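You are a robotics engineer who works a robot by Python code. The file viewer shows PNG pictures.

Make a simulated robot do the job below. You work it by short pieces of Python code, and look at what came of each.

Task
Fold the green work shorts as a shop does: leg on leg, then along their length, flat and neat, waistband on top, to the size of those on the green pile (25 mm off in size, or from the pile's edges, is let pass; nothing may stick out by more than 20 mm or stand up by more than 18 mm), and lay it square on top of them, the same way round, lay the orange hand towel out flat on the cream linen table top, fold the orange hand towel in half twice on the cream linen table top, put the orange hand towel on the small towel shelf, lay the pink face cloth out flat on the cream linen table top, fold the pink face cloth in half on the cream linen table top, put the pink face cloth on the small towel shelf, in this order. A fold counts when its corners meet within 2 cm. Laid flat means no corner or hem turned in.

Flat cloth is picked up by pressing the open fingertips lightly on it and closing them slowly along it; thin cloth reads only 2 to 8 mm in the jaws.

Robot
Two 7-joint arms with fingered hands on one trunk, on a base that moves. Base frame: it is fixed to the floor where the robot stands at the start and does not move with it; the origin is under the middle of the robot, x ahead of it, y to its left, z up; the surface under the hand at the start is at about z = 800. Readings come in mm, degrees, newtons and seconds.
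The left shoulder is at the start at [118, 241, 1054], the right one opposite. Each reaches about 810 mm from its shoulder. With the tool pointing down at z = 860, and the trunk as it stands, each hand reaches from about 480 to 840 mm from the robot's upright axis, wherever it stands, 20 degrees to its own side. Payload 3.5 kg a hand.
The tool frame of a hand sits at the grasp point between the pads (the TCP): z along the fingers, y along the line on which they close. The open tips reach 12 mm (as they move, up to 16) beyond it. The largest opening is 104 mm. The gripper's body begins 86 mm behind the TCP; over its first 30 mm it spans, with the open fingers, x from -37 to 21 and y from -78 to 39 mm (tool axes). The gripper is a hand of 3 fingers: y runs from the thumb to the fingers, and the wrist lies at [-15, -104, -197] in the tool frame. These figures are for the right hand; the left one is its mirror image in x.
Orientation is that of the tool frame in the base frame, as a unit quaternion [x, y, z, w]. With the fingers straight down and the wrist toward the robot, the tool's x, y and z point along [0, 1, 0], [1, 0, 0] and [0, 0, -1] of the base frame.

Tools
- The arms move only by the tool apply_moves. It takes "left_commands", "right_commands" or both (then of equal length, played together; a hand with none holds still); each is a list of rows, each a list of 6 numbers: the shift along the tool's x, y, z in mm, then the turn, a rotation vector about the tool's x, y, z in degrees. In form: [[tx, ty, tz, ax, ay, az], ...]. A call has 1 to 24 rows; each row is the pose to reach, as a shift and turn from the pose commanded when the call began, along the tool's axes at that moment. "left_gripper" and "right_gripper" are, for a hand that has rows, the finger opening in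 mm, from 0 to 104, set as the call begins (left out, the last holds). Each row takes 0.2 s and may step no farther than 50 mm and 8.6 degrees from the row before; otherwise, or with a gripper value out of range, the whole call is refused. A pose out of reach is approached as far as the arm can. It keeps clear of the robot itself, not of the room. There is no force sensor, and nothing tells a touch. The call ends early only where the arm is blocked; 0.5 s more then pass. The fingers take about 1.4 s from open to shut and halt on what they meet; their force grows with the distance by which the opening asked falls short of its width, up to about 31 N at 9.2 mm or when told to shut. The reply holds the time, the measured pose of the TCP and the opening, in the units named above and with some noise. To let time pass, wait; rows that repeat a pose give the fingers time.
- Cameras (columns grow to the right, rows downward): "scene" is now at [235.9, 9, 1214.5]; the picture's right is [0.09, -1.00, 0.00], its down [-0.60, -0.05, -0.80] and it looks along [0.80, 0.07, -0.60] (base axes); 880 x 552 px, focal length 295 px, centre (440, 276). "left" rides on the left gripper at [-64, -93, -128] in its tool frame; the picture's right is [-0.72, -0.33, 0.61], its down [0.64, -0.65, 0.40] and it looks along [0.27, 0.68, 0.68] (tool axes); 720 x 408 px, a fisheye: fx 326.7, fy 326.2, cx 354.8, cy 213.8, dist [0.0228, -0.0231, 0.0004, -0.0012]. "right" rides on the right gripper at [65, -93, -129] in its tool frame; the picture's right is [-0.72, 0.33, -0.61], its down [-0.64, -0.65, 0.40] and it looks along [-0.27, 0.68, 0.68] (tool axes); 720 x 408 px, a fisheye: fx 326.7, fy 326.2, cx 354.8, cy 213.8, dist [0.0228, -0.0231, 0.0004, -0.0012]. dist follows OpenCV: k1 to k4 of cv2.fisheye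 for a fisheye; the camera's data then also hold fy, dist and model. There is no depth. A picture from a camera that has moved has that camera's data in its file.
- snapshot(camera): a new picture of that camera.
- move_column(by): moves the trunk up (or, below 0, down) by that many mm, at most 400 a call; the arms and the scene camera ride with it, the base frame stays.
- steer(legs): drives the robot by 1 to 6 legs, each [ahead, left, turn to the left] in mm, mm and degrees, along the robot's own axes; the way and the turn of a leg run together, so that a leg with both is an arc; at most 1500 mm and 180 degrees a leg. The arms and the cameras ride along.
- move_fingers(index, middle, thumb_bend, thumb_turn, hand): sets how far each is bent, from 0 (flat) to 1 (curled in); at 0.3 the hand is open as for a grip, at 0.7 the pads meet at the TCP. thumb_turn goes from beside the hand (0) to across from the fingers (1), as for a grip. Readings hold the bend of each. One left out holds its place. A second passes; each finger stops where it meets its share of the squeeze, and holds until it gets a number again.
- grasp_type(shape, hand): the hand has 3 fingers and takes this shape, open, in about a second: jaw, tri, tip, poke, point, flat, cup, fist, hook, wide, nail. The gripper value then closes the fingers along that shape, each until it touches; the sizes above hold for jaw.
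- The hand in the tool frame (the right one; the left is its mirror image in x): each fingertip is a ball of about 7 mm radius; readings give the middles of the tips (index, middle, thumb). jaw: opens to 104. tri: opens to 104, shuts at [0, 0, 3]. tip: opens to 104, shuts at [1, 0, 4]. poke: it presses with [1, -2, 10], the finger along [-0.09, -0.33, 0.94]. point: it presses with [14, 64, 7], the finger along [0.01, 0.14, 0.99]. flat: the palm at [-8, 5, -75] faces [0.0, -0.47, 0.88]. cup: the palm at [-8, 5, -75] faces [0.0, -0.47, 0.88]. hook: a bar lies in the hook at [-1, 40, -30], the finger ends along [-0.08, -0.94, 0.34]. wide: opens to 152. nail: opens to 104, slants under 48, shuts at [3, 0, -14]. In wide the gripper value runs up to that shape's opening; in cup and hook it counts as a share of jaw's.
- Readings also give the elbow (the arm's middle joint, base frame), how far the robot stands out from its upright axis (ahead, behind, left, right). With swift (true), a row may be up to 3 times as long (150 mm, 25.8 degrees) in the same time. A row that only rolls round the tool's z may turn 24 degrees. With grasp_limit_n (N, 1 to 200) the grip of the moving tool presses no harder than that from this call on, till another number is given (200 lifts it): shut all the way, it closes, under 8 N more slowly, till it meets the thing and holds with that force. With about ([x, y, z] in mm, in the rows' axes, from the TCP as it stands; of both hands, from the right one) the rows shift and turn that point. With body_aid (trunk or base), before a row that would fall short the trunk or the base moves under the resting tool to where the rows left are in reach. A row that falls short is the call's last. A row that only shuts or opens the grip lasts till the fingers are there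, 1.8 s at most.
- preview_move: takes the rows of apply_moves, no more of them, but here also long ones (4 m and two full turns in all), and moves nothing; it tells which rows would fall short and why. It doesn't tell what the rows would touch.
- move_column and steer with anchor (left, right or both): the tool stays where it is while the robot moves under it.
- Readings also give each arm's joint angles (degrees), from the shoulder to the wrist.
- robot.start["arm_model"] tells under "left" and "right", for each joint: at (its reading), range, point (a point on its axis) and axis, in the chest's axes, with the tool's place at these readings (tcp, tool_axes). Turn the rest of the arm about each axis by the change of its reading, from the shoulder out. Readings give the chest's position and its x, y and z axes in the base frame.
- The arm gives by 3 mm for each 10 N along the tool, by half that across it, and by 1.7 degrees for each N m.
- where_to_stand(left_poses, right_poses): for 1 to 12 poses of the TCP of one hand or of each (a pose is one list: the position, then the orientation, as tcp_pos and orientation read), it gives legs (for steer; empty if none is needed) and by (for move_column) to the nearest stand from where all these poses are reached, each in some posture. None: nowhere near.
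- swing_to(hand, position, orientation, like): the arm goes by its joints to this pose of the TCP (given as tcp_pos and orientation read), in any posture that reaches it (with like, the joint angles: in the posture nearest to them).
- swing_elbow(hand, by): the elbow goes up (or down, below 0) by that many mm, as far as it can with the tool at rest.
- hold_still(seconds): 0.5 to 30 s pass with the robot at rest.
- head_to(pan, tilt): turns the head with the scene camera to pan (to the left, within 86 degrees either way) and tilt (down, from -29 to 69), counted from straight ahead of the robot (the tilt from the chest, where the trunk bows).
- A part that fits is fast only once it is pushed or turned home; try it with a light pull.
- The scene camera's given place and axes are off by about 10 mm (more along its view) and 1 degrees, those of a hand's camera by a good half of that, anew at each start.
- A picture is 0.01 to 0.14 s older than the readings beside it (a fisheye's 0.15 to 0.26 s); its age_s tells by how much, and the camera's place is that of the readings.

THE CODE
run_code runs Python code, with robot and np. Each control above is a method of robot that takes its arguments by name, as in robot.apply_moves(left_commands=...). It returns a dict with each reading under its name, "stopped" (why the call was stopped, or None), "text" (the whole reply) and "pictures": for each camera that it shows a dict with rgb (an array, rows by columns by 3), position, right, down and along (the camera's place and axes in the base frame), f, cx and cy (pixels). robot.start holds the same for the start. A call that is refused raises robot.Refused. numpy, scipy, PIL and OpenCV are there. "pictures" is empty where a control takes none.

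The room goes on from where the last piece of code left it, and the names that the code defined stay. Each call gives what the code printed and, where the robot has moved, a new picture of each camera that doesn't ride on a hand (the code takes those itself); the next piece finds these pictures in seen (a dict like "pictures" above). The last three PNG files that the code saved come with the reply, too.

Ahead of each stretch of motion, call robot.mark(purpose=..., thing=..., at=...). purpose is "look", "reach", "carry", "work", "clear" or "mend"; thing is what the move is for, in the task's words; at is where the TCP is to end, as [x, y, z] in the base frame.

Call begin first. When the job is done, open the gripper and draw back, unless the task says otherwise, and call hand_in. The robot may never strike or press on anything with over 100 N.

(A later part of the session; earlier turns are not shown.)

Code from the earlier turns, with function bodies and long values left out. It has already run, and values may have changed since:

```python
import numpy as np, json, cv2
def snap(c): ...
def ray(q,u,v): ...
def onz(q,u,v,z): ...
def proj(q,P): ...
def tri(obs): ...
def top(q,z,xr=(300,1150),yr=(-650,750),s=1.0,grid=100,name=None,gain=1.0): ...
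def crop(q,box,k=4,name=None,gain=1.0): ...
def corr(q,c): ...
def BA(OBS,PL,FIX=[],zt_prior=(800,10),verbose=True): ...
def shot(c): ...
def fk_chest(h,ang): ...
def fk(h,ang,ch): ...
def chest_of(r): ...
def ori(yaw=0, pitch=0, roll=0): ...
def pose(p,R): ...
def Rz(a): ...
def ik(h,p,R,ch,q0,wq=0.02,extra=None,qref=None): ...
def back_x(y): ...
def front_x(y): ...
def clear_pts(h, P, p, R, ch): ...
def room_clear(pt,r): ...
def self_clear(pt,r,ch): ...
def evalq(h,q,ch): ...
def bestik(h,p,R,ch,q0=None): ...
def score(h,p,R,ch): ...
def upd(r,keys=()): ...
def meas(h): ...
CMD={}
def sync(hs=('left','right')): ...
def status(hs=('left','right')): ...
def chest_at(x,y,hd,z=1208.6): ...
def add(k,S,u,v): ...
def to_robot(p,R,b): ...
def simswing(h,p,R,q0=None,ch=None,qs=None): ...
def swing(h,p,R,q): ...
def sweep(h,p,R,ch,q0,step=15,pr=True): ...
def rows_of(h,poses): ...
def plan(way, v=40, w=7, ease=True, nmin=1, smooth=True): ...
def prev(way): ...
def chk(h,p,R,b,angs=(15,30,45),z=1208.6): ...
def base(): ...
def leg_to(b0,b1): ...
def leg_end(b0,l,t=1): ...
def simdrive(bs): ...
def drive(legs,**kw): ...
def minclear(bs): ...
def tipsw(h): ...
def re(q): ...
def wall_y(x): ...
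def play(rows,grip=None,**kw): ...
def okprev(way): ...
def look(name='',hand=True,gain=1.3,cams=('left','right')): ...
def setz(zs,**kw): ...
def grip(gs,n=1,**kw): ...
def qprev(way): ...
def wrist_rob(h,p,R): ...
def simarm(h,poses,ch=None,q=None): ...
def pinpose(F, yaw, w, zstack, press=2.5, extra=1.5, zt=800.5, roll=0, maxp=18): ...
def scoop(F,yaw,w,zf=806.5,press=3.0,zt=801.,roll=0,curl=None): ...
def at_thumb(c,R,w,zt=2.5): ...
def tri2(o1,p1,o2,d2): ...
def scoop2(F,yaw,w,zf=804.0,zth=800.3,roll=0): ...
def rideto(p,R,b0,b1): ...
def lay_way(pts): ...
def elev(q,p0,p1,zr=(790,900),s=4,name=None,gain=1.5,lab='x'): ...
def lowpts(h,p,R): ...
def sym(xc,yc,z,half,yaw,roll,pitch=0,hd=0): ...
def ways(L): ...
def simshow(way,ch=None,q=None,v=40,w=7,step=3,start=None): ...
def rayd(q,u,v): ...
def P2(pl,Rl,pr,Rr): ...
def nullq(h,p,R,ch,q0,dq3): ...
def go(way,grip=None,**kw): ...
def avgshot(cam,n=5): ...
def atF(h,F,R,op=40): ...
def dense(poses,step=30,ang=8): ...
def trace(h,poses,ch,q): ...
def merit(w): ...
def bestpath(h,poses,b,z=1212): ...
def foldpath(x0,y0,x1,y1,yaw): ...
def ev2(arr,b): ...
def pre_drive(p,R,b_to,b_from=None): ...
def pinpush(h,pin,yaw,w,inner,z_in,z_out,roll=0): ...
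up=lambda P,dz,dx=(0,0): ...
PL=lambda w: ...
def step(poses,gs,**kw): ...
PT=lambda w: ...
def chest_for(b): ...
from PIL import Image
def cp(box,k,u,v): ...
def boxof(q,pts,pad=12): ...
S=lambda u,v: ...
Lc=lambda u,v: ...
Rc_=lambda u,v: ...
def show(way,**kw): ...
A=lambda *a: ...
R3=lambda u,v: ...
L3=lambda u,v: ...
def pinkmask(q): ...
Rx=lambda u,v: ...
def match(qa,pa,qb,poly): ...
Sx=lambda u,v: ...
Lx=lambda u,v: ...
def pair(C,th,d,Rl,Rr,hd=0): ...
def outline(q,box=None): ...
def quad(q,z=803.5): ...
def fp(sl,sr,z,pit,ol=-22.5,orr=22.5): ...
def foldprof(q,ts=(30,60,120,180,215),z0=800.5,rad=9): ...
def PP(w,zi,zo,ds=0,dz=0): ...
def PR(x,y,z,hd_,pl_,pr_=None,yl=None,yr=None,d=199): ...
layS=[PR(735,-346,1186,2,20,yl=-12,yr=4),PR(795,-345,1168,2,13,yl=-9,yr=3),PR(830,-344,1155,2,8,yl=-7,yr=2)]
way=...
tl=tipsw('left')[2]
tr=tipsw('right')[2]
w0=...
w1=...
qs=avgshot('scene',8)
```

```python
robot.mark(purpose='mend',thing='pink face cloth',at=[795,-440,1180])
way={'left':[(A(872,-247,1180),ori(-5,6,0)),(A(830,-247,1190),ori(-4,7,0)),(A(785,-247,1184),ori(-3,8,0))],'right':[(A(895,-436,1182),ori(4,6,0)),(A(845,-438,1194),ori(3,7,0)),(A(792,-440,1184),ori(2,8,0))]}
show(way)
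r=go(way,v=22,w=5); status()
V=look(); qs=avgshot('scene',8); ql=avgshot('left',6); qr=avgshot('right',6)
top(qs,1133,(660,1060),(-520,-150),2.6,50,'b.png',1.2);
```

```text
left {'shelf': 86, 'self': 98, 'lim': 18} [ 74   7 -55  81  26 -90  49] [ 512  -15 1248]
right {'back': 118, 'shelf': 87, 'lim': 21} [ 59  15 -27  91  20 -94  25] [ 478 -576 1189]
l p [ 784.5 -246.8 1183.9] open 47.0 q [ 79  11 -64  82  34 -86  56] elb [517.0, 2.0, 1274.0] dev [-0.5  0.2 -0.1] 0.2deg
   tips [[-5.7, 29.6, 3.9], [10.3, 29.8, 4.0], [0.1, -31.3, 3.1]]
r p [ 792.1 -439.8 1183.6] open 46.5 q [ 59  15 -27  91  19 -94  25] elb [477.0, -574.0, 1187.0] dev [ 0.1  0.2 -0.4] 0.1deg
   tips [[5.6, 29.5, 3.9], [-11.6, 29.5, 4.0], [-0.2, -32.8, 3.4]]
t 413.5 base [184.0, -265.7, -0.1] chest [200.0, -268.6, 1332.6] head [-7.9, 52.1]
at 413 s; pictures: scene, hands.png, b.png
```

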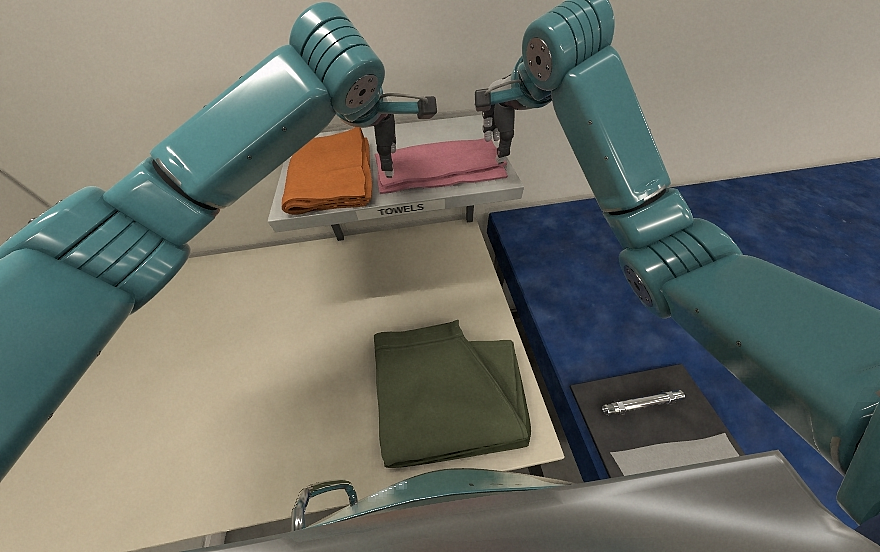

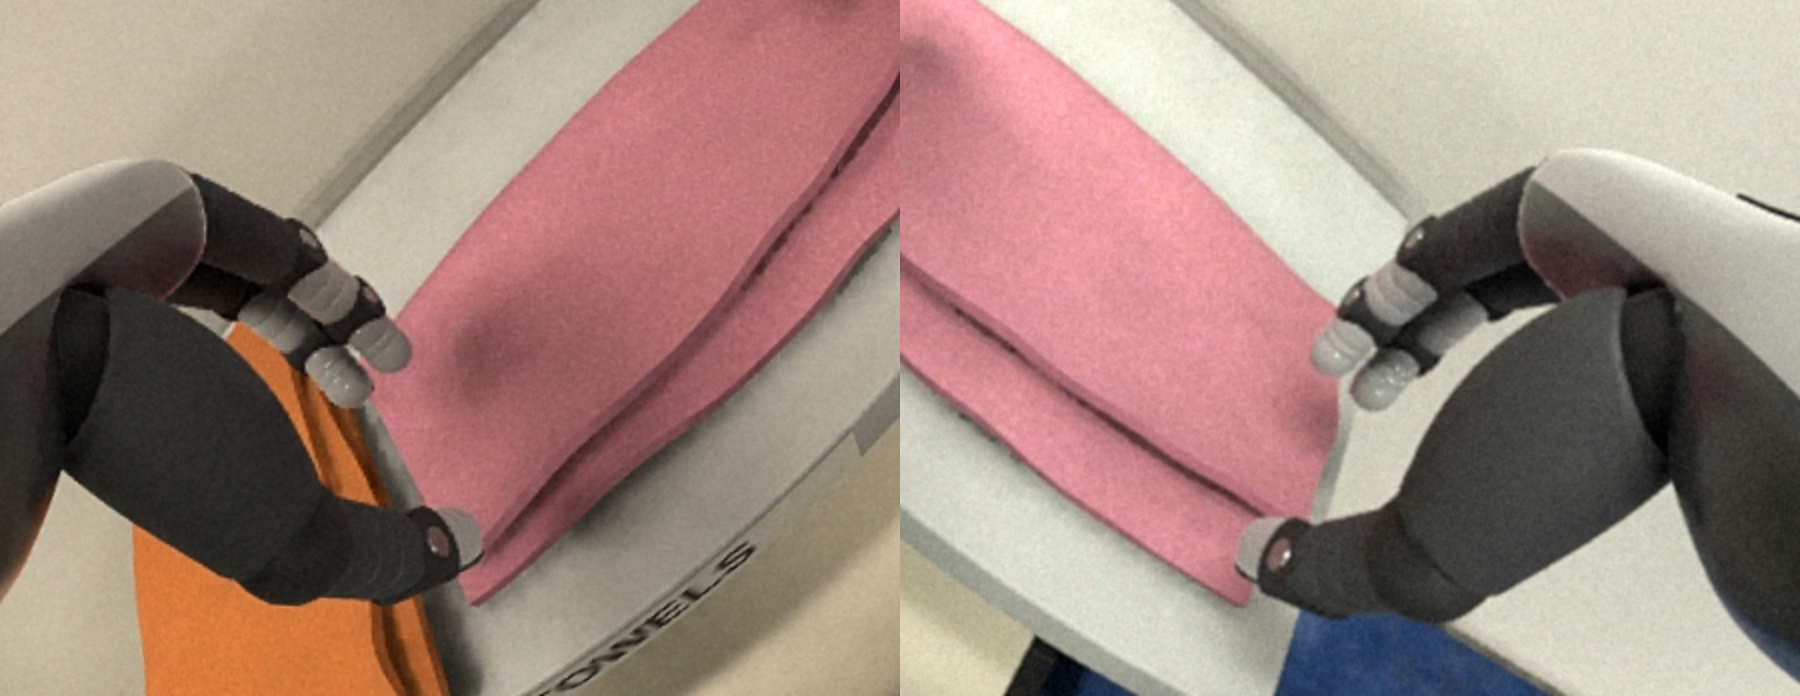

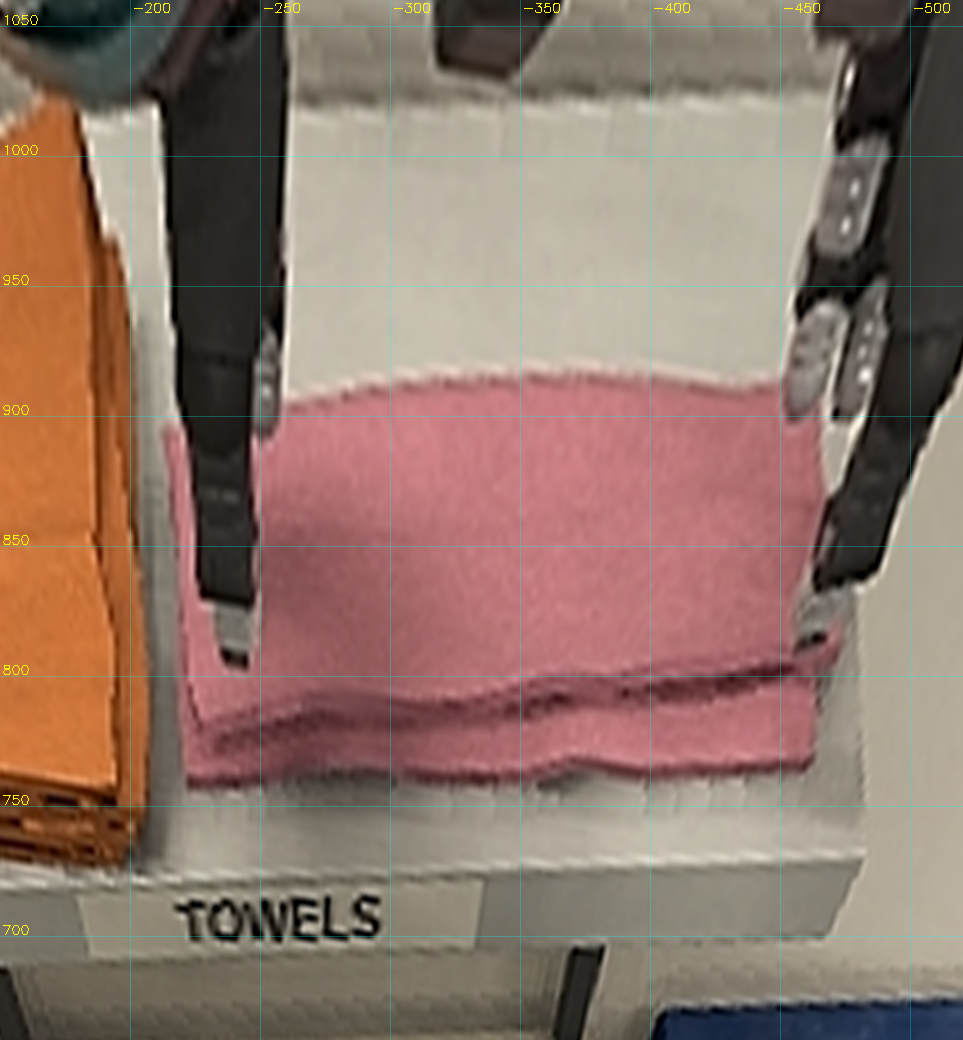

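```python
a=top(ql,1133,(740,900),(-340,-200),6,10,None,1.4); b=top(qr,1133,(740,900),(-490,-350),6,10,None,1.4)
Image.fromarray(np.hstack([a,b])).save('a.png')
a=top(ql,1138,(740,900),(-490,-350),6,10,None,1.4); b=top(qr,1138,(740,900),(-340,-200),6,10,None,1.4)
Image.fromarray(np.hstack([b,a])).save('c.png')
```

```text
at 413 s; pictures: a.png, c.png
```

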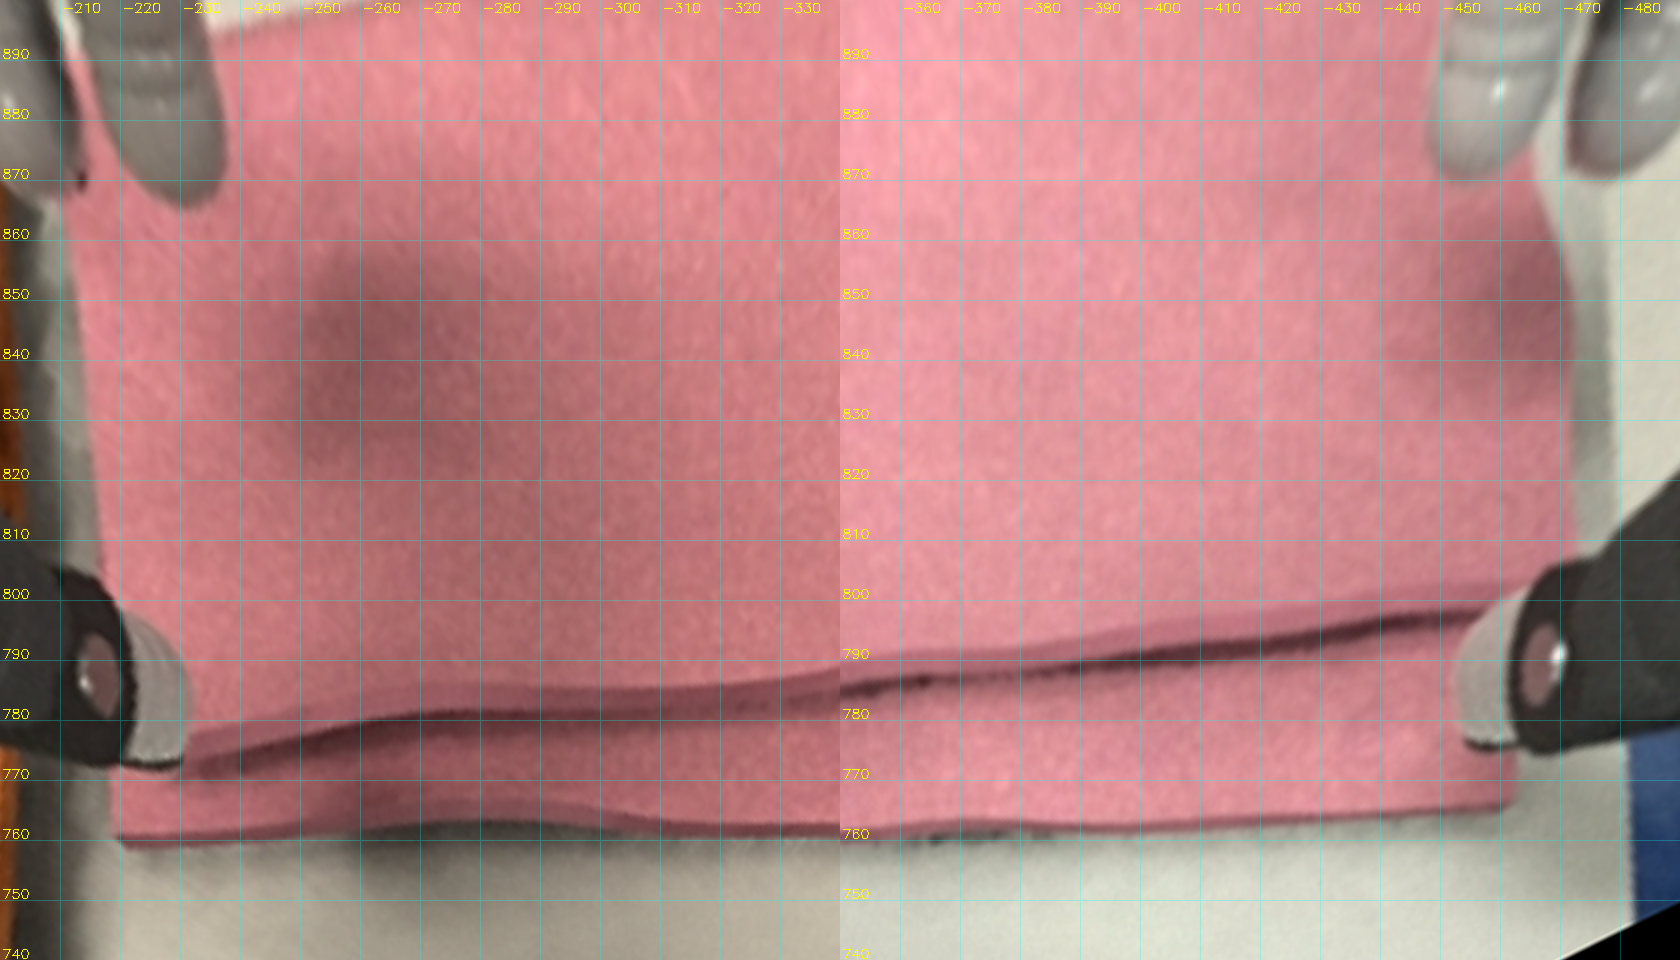

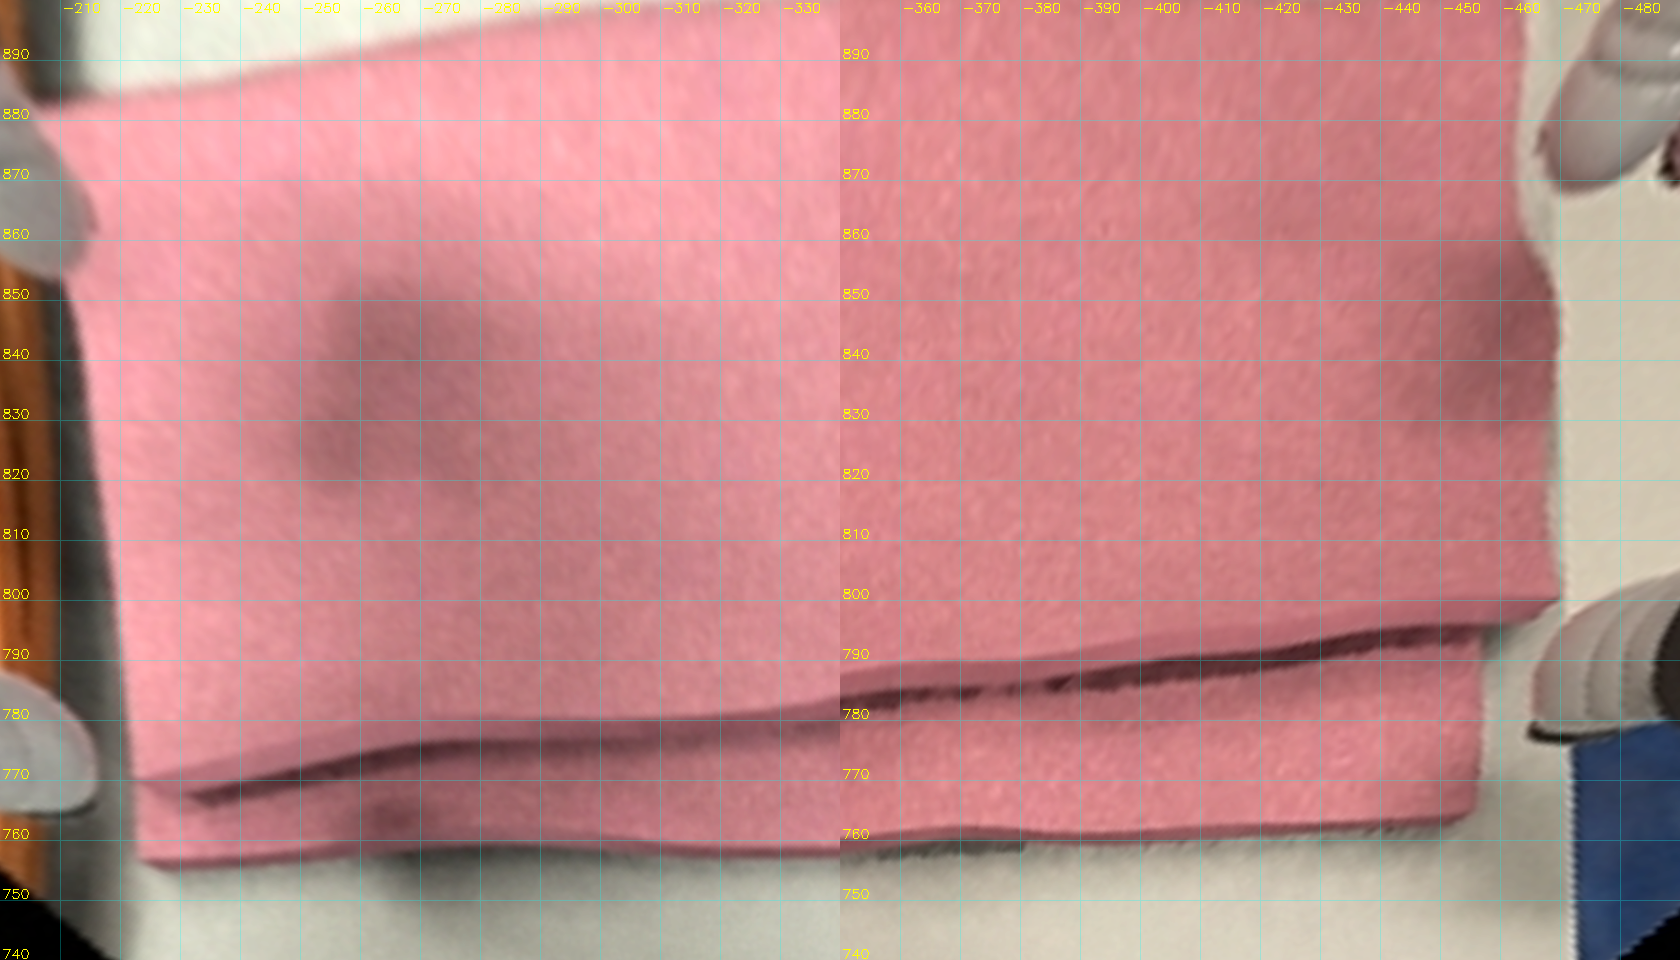

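```python
def PT(w,zi=1138.3,zo=1142.8,pin=(770,-433)): return pinpush('right',pin,-14,w,'thumb',zi,zo)
way={'right':[(PT(50)[0]+A(0,0,14),PT(50)[1]),PT(50)]}
show(way)
robot.mark(purpose='mend',thing='pink face cloth',at=[float(round(v)) for v in PT(30)[0]])
r=go(way,grip={'right':50},v=12,w=6); print(np.round(tipsw('right'),1), np.round(meas('right')[0]-CMD['right'][0],1))
qr0=avgshot('right',3)
for w_ in (44,38):
    r=step({'right':PT(w_)},{'right':w_}); print(np.round(tipsw('right'),1), np.round(meas('right')[0]-CMD['right'][0],1))
qr=avgshot('right',4); ql=avgshot('left',4)
a=top(ql,1133,(740,920),(-490,-350),6,10,None,1.4); b=top(qr,1133,(740,920),(-490,-350),6,10,None,1.4)
Image.fromarray(np.hstack([a,b])).save('a.png'); V=look()
```

```text
right {'shelf': 61, 'lim': 17} [ 58  10 -30  85   8 -96  38] [ 479 -551 1181]
[[ 832.7 -443.4 1145.5]
 [ 829.5 -460.7 1145.2]
 [ 768.5 -433.  1140.6]] [-0.4 -0.5  2.7]
[[ 821.4 -439.6 1144.2]
 [ 820.5 -456.7 1144.4]
 [ 781.5 -434.7 1141.9]] [-0.3  0.3  1. ]
[[ 821.8 -439.4 1145.1]
 [ 818.2 -456.1 1145. ]
 [ 774.7 -434.  1141. ]] [0.5 0.  2.2]
at 417 s; pictures: scene, a.png, hands.png
```

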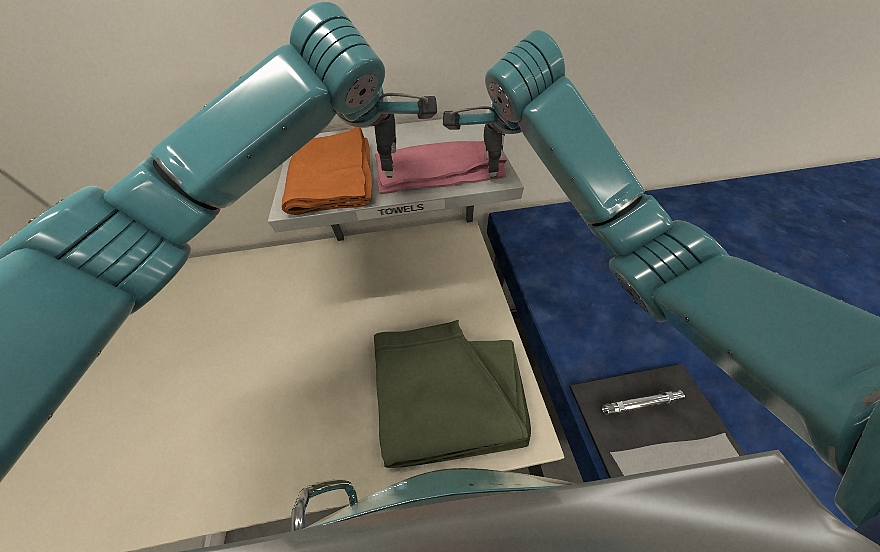

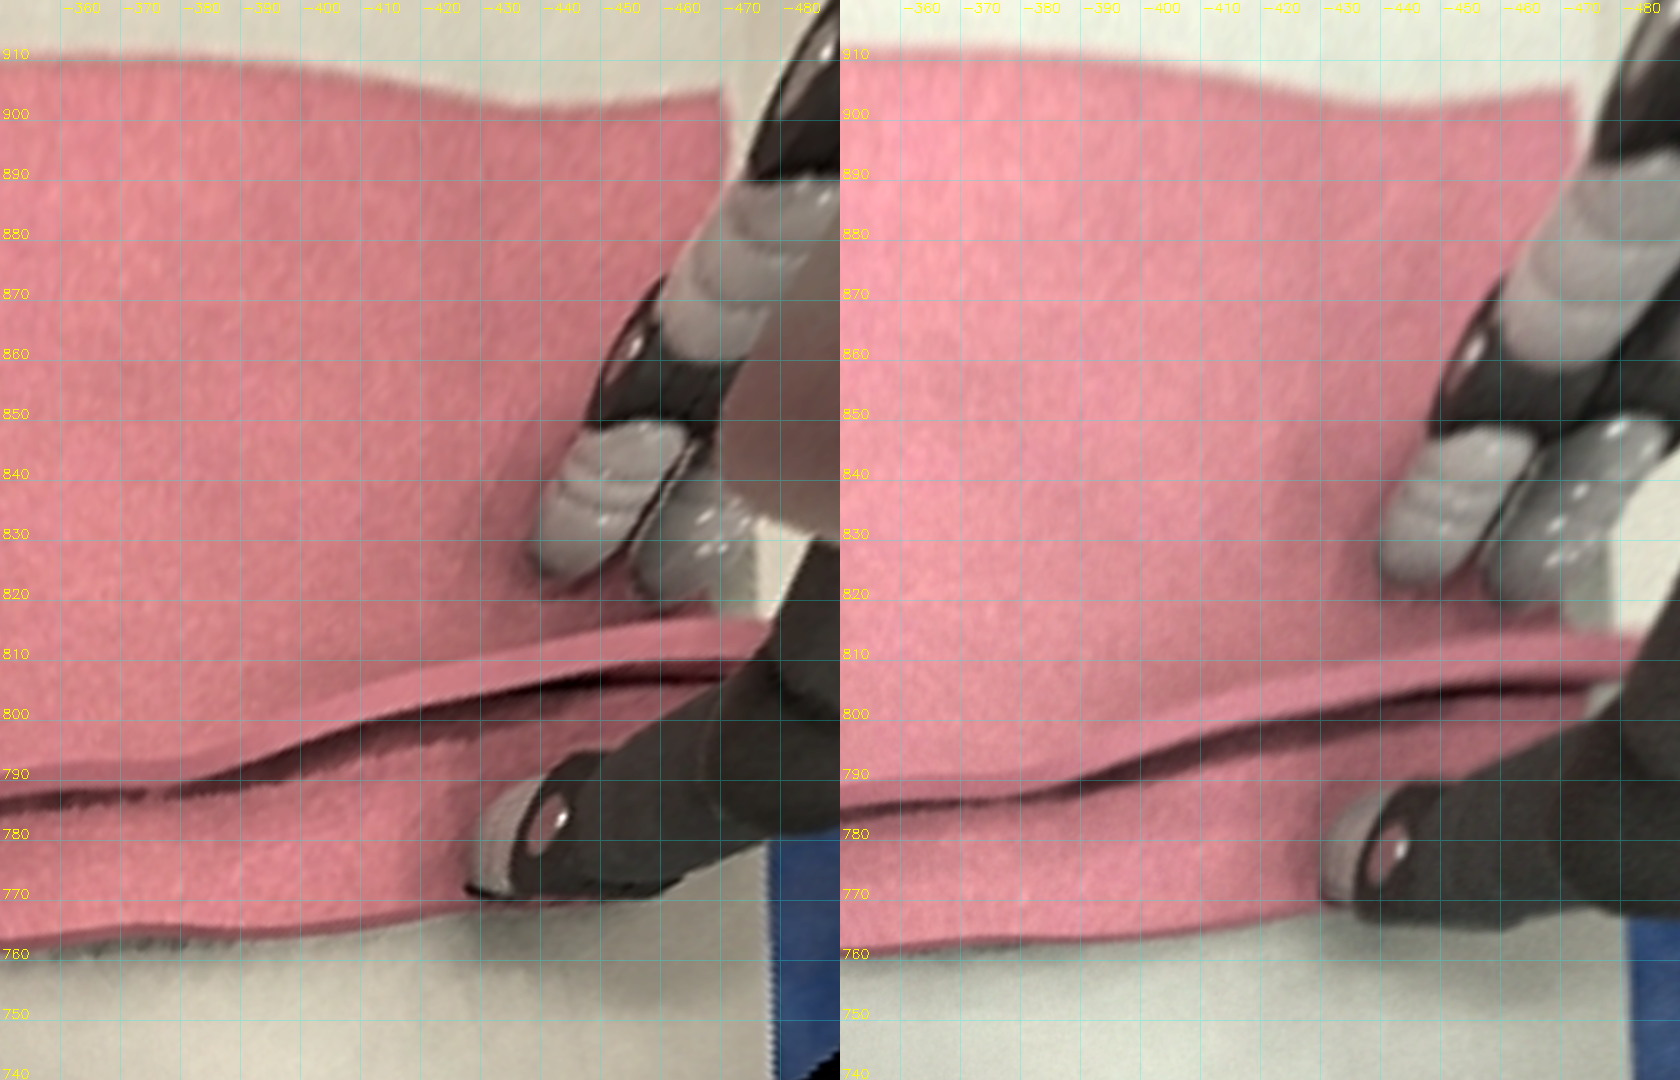

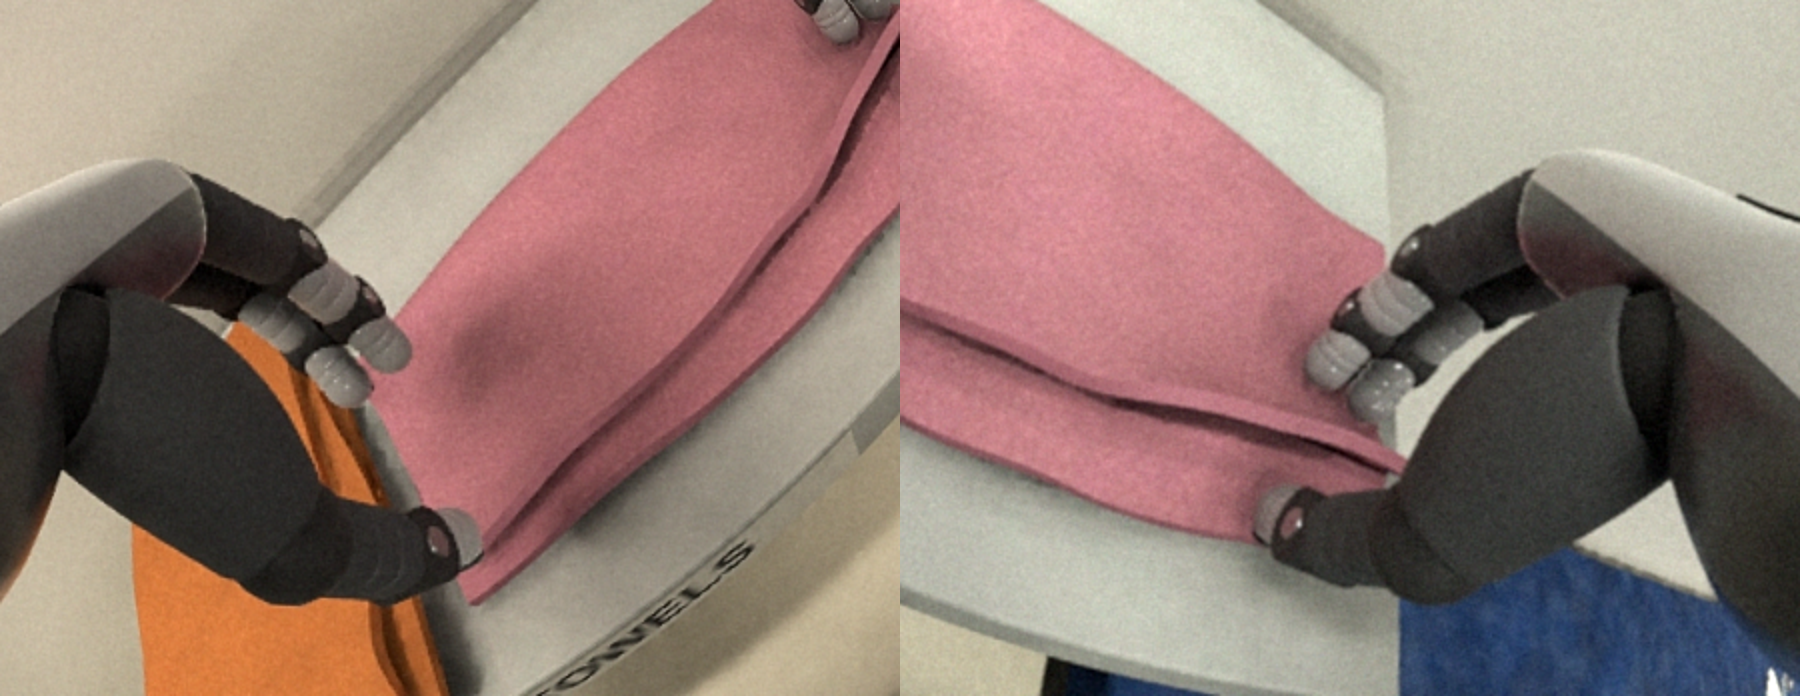

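```python
qs=avgshot('scene',10)
ims=[]
for z in (1138,1144,1150):
    ims.append(np.hstack([top(q,z,(760,830),(-490,-380),5,10,None,1.4) for q in (qs,ql,qr)]))
Image.fromarray(np.vstack(ims)).save('a.png')
crop(qr,(270,190,440,320),6,'c.png',1.5)
```

```text
at 417 s; pictures: a.png, c.png
```

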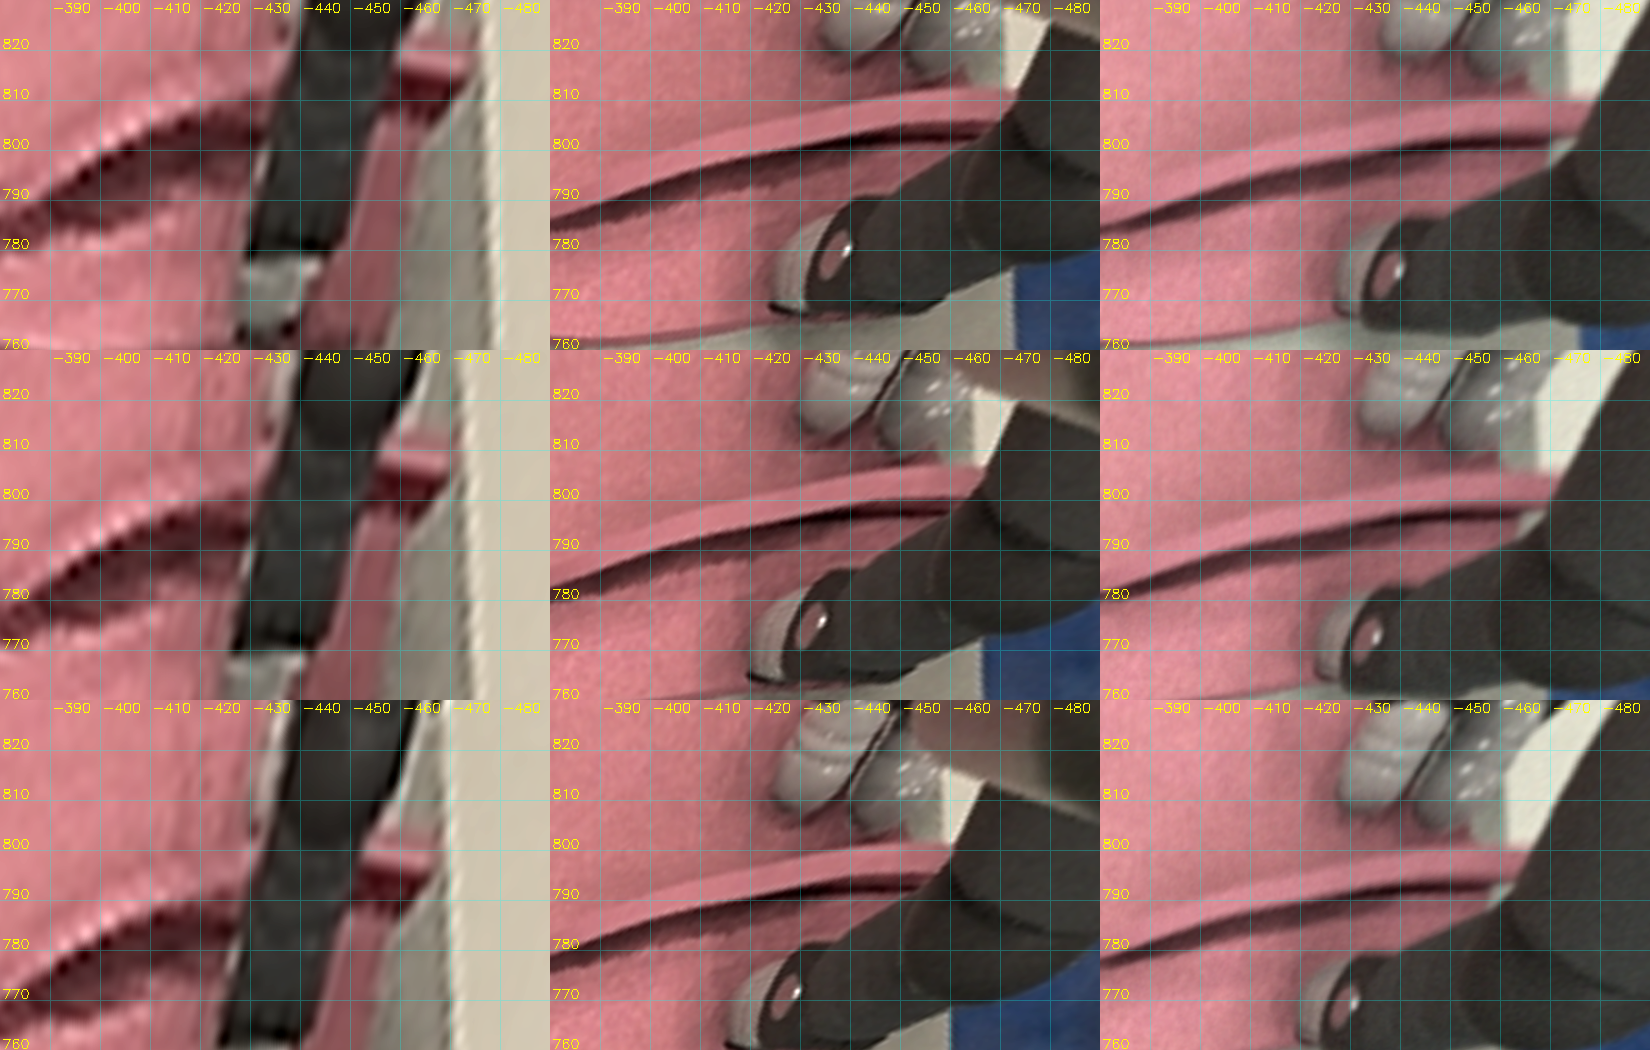

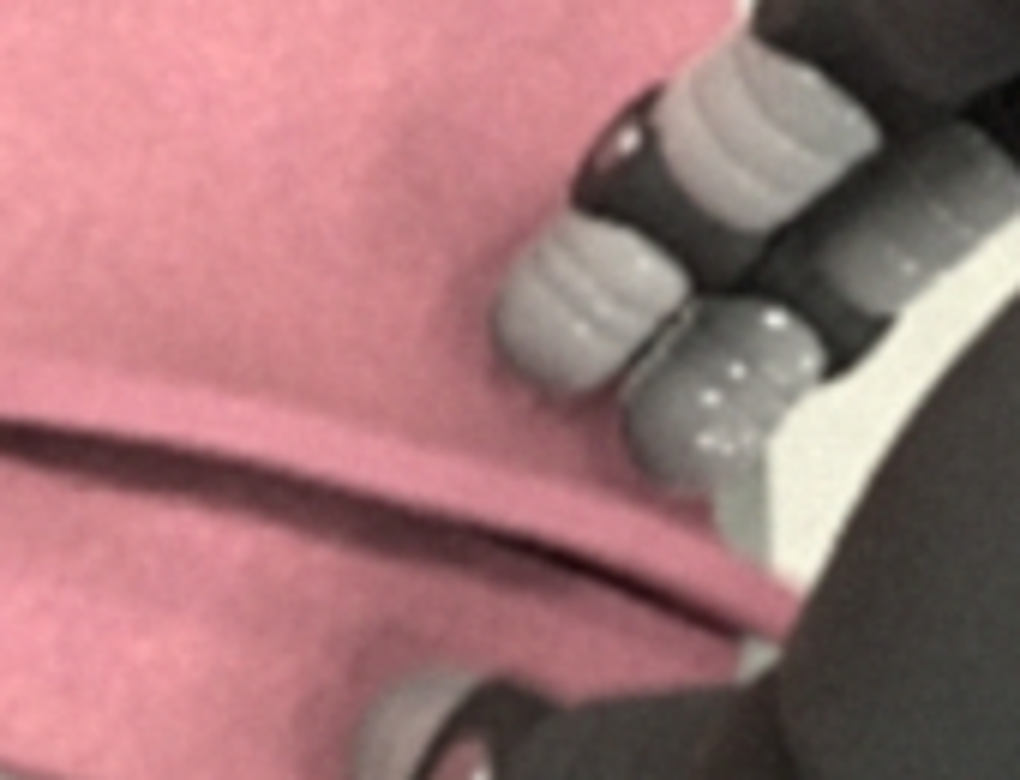

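```python
def PF(w,zi=1143.6,zo=1142.0,pin=(820,-447.5)): return pinpush('right',pin,-14,w,'fingers',zi,zo)
for w_ in (26,13):
    r=step({'right':PF(w_)},{'right':w_}); print(np.round(tipsw('right'),1), np.round(meas('right')[0]-CMD['right'][0],1))
r=step({'right':PF(3,1144.5,1143)},{'right':0},grasp_limit_n=10); status(); print(np.round(tipsw('right'),1))
qr=avgshot('right',4); ql=avgshot('left',4)
a=top(ql,1133,(740,920),(-490,-350),6,10,None,1.4); b=top(qr,1133,(740,920),(-490,-350),6,10,None,1.4)
Image.fromarray(np.hstack([a,b])).save('a.png'); V=look()
```

```text
[[ 821.3 -439.6 1145.3]
 [ 817.9 -456.4 1144.1]
 [ 782.8 -436.  1143.2]] [-0.1 -0.3  0.3]
[[ 819.5 -439.6 1145.3]
 [ 818.2 -456.1 1145.1]
 [ 800.4 -439.3 1146.1]] [-0.2  0.2  0.9]
l p [ 784.5 -247.3 1184.3] open 47.0 q [ 79  11 -64  81  34 -86  56] elb [517.0, 1.0, 1275.0] dev [-0.5 -0.3  0.3] 0.2deg
   tips [[-5.7, 29.6, 3.9], [10.3, 29.8, 4.0], [0.1, -31.3, 3.1]]
r p [ 811.7 -442.7 1147.8] open 12.8 q [ 59  13 -34  85   9 -92  42] elb [480.0, -563.0, 1188.0] dev [-0.2  0.2  0.8] 0.3deg
   tips [[6.3, 10.8, 3.0], [-11.4, 13.1, 3.1], [-0.3, -7.1, 0.8]]
t 418.9 base [184.0, -265.7, -0.1] chest [199.9, -268.7, 1332.9] head [-7.9, 52.1]
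[[ 824.  -439.3 1146.4]
 [ 822.  -457.  1146.7]
 [ 804.9 -441.3 1145.9]]
at 419 s; pictures: scene, a.png, hands.png
```

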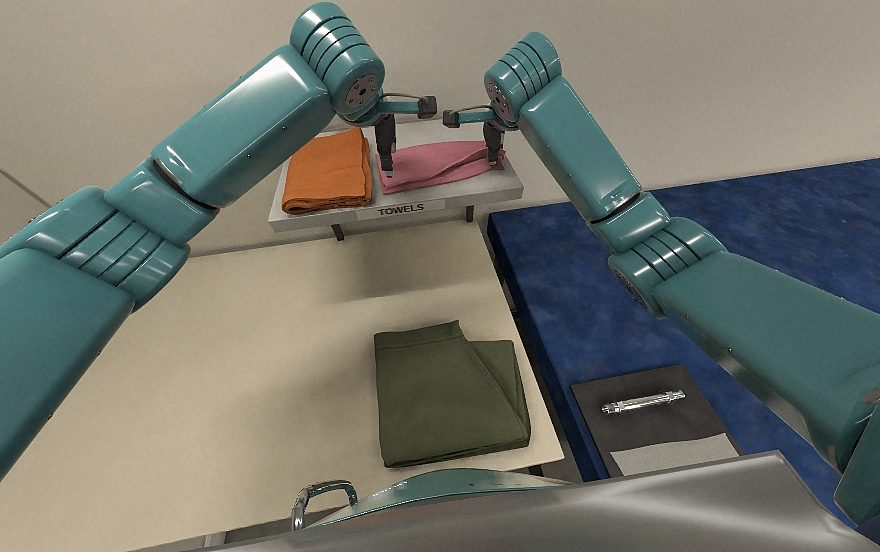

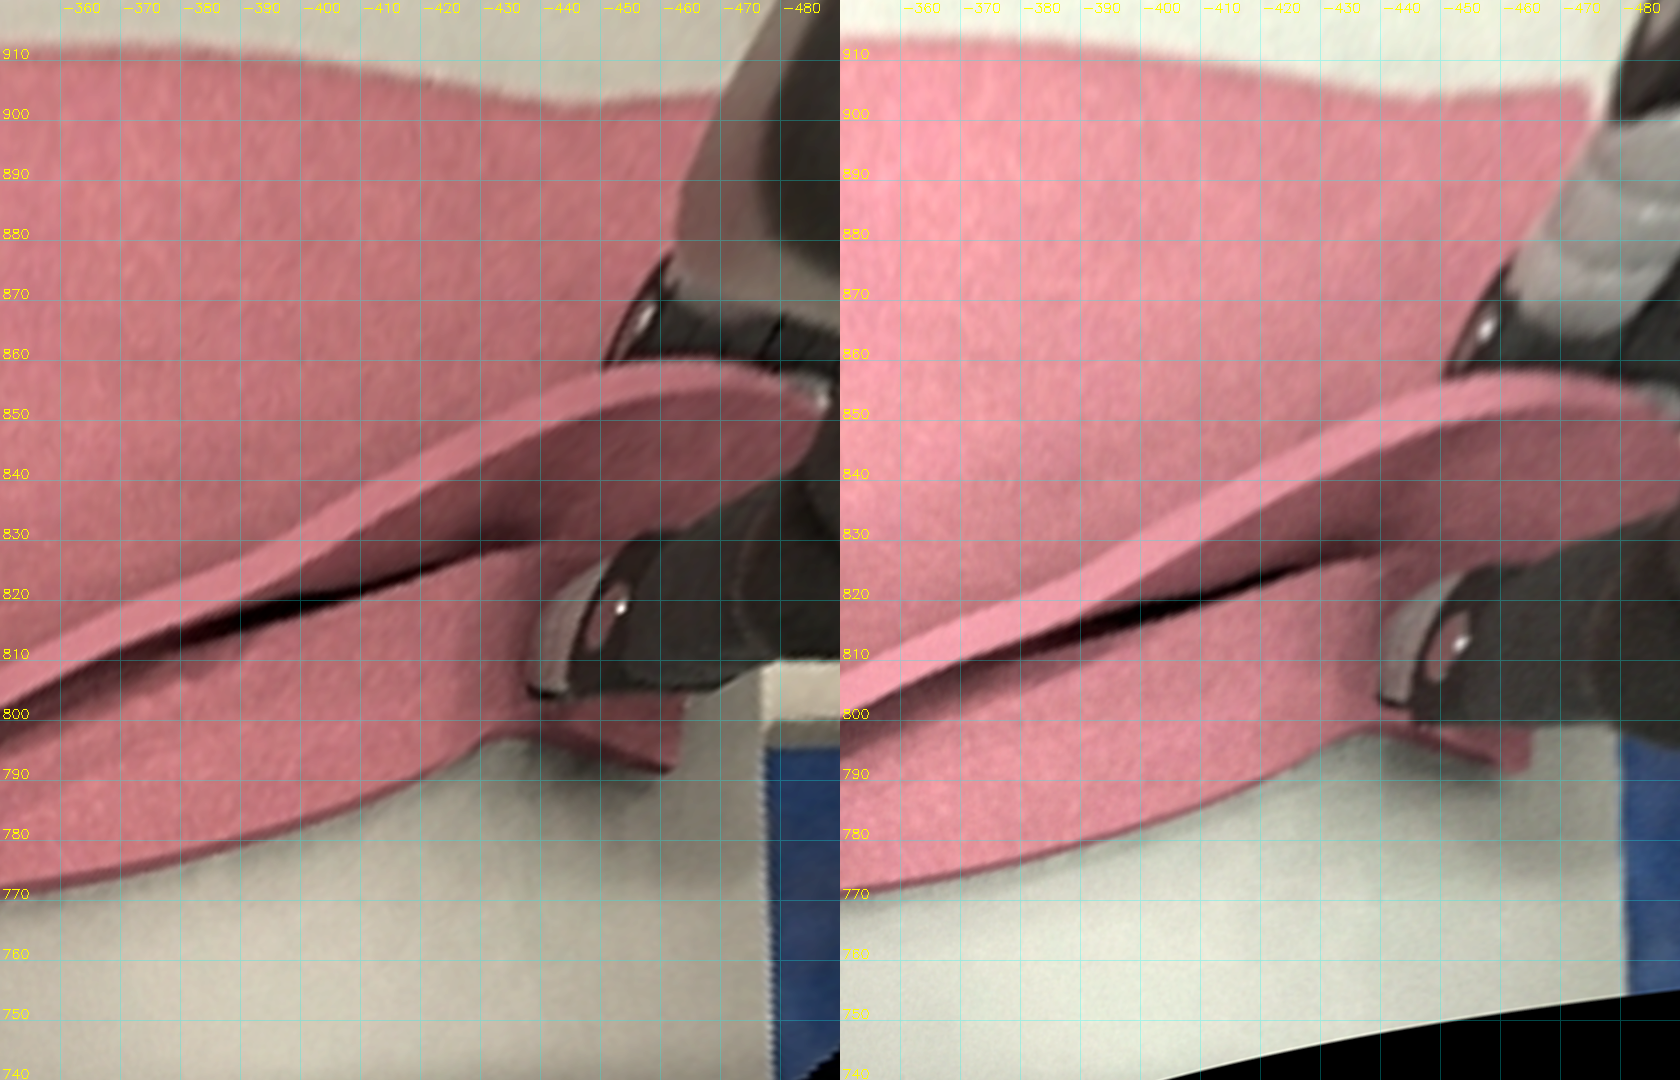

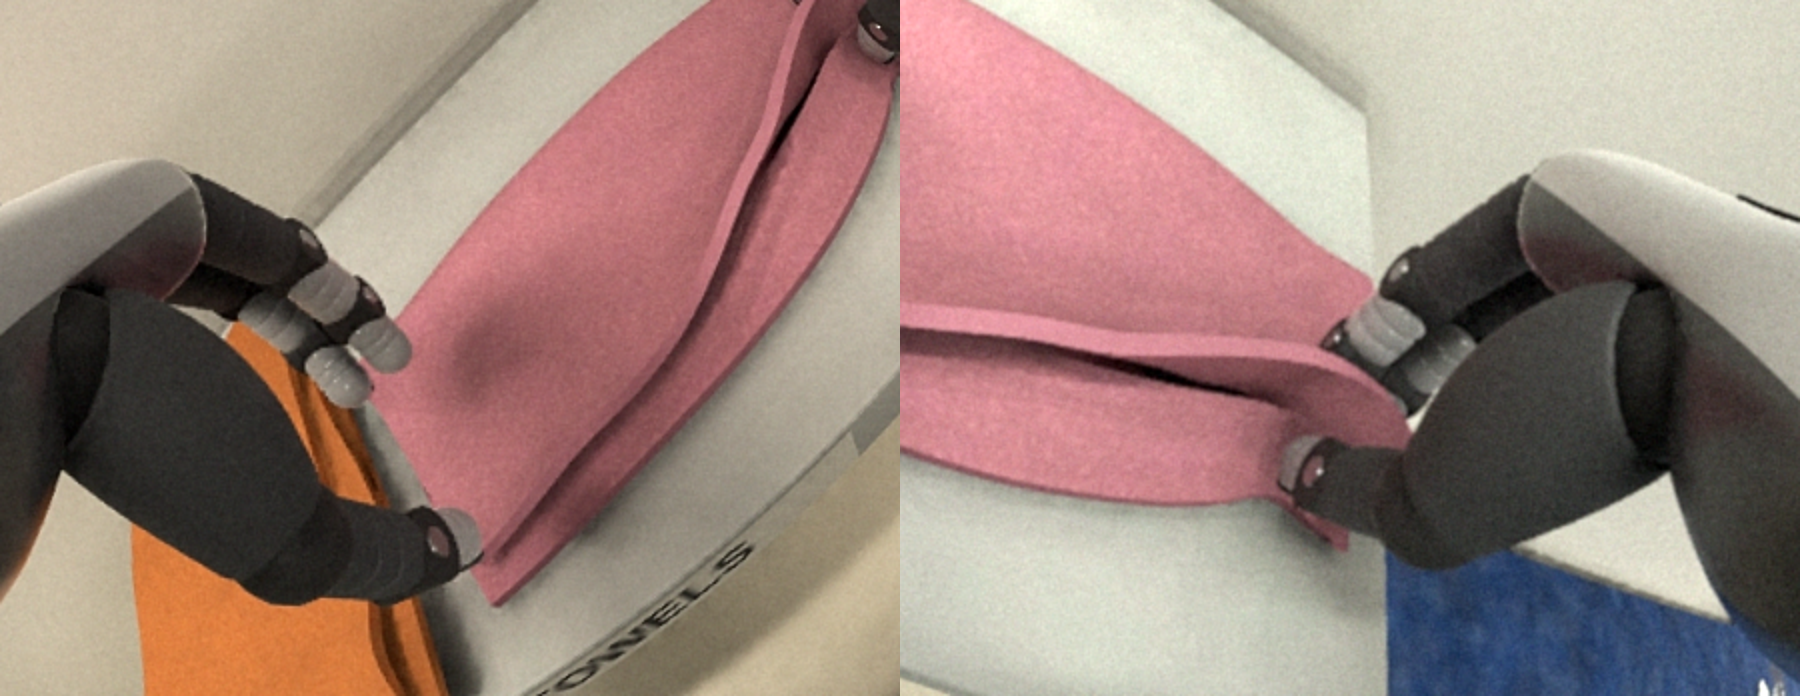

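```python
r=step({'right':PF(18,1144,1143)},{'right':18})
r=step({'right':PF(30,1143.6,1148)},{'right':30}); print(np.round(tipsw('right'),1), np.round(meas('right')[0]-CMD['right'][0],1))
qr=avgshot('right',4); ql=avgshot('left',4)
a=top(ql,1133,(740,920),(-490,-350),6,10,None,1.4); b=top(qr,1133,(740,920),(-490,-350),6,10,None,1.4)
Image.fromarray(np.hstack([a,b])).save('a.png'); V=look()
```

```text
[[ 819.6 -438.7 1144.2]
 [ 816.7 -455.3 1144.3]
 [ 779.2 -434.  1147.4]] [-0.2 -0.1  0.2]
at 421 s; pictures: scene, a.png, hands.png
```

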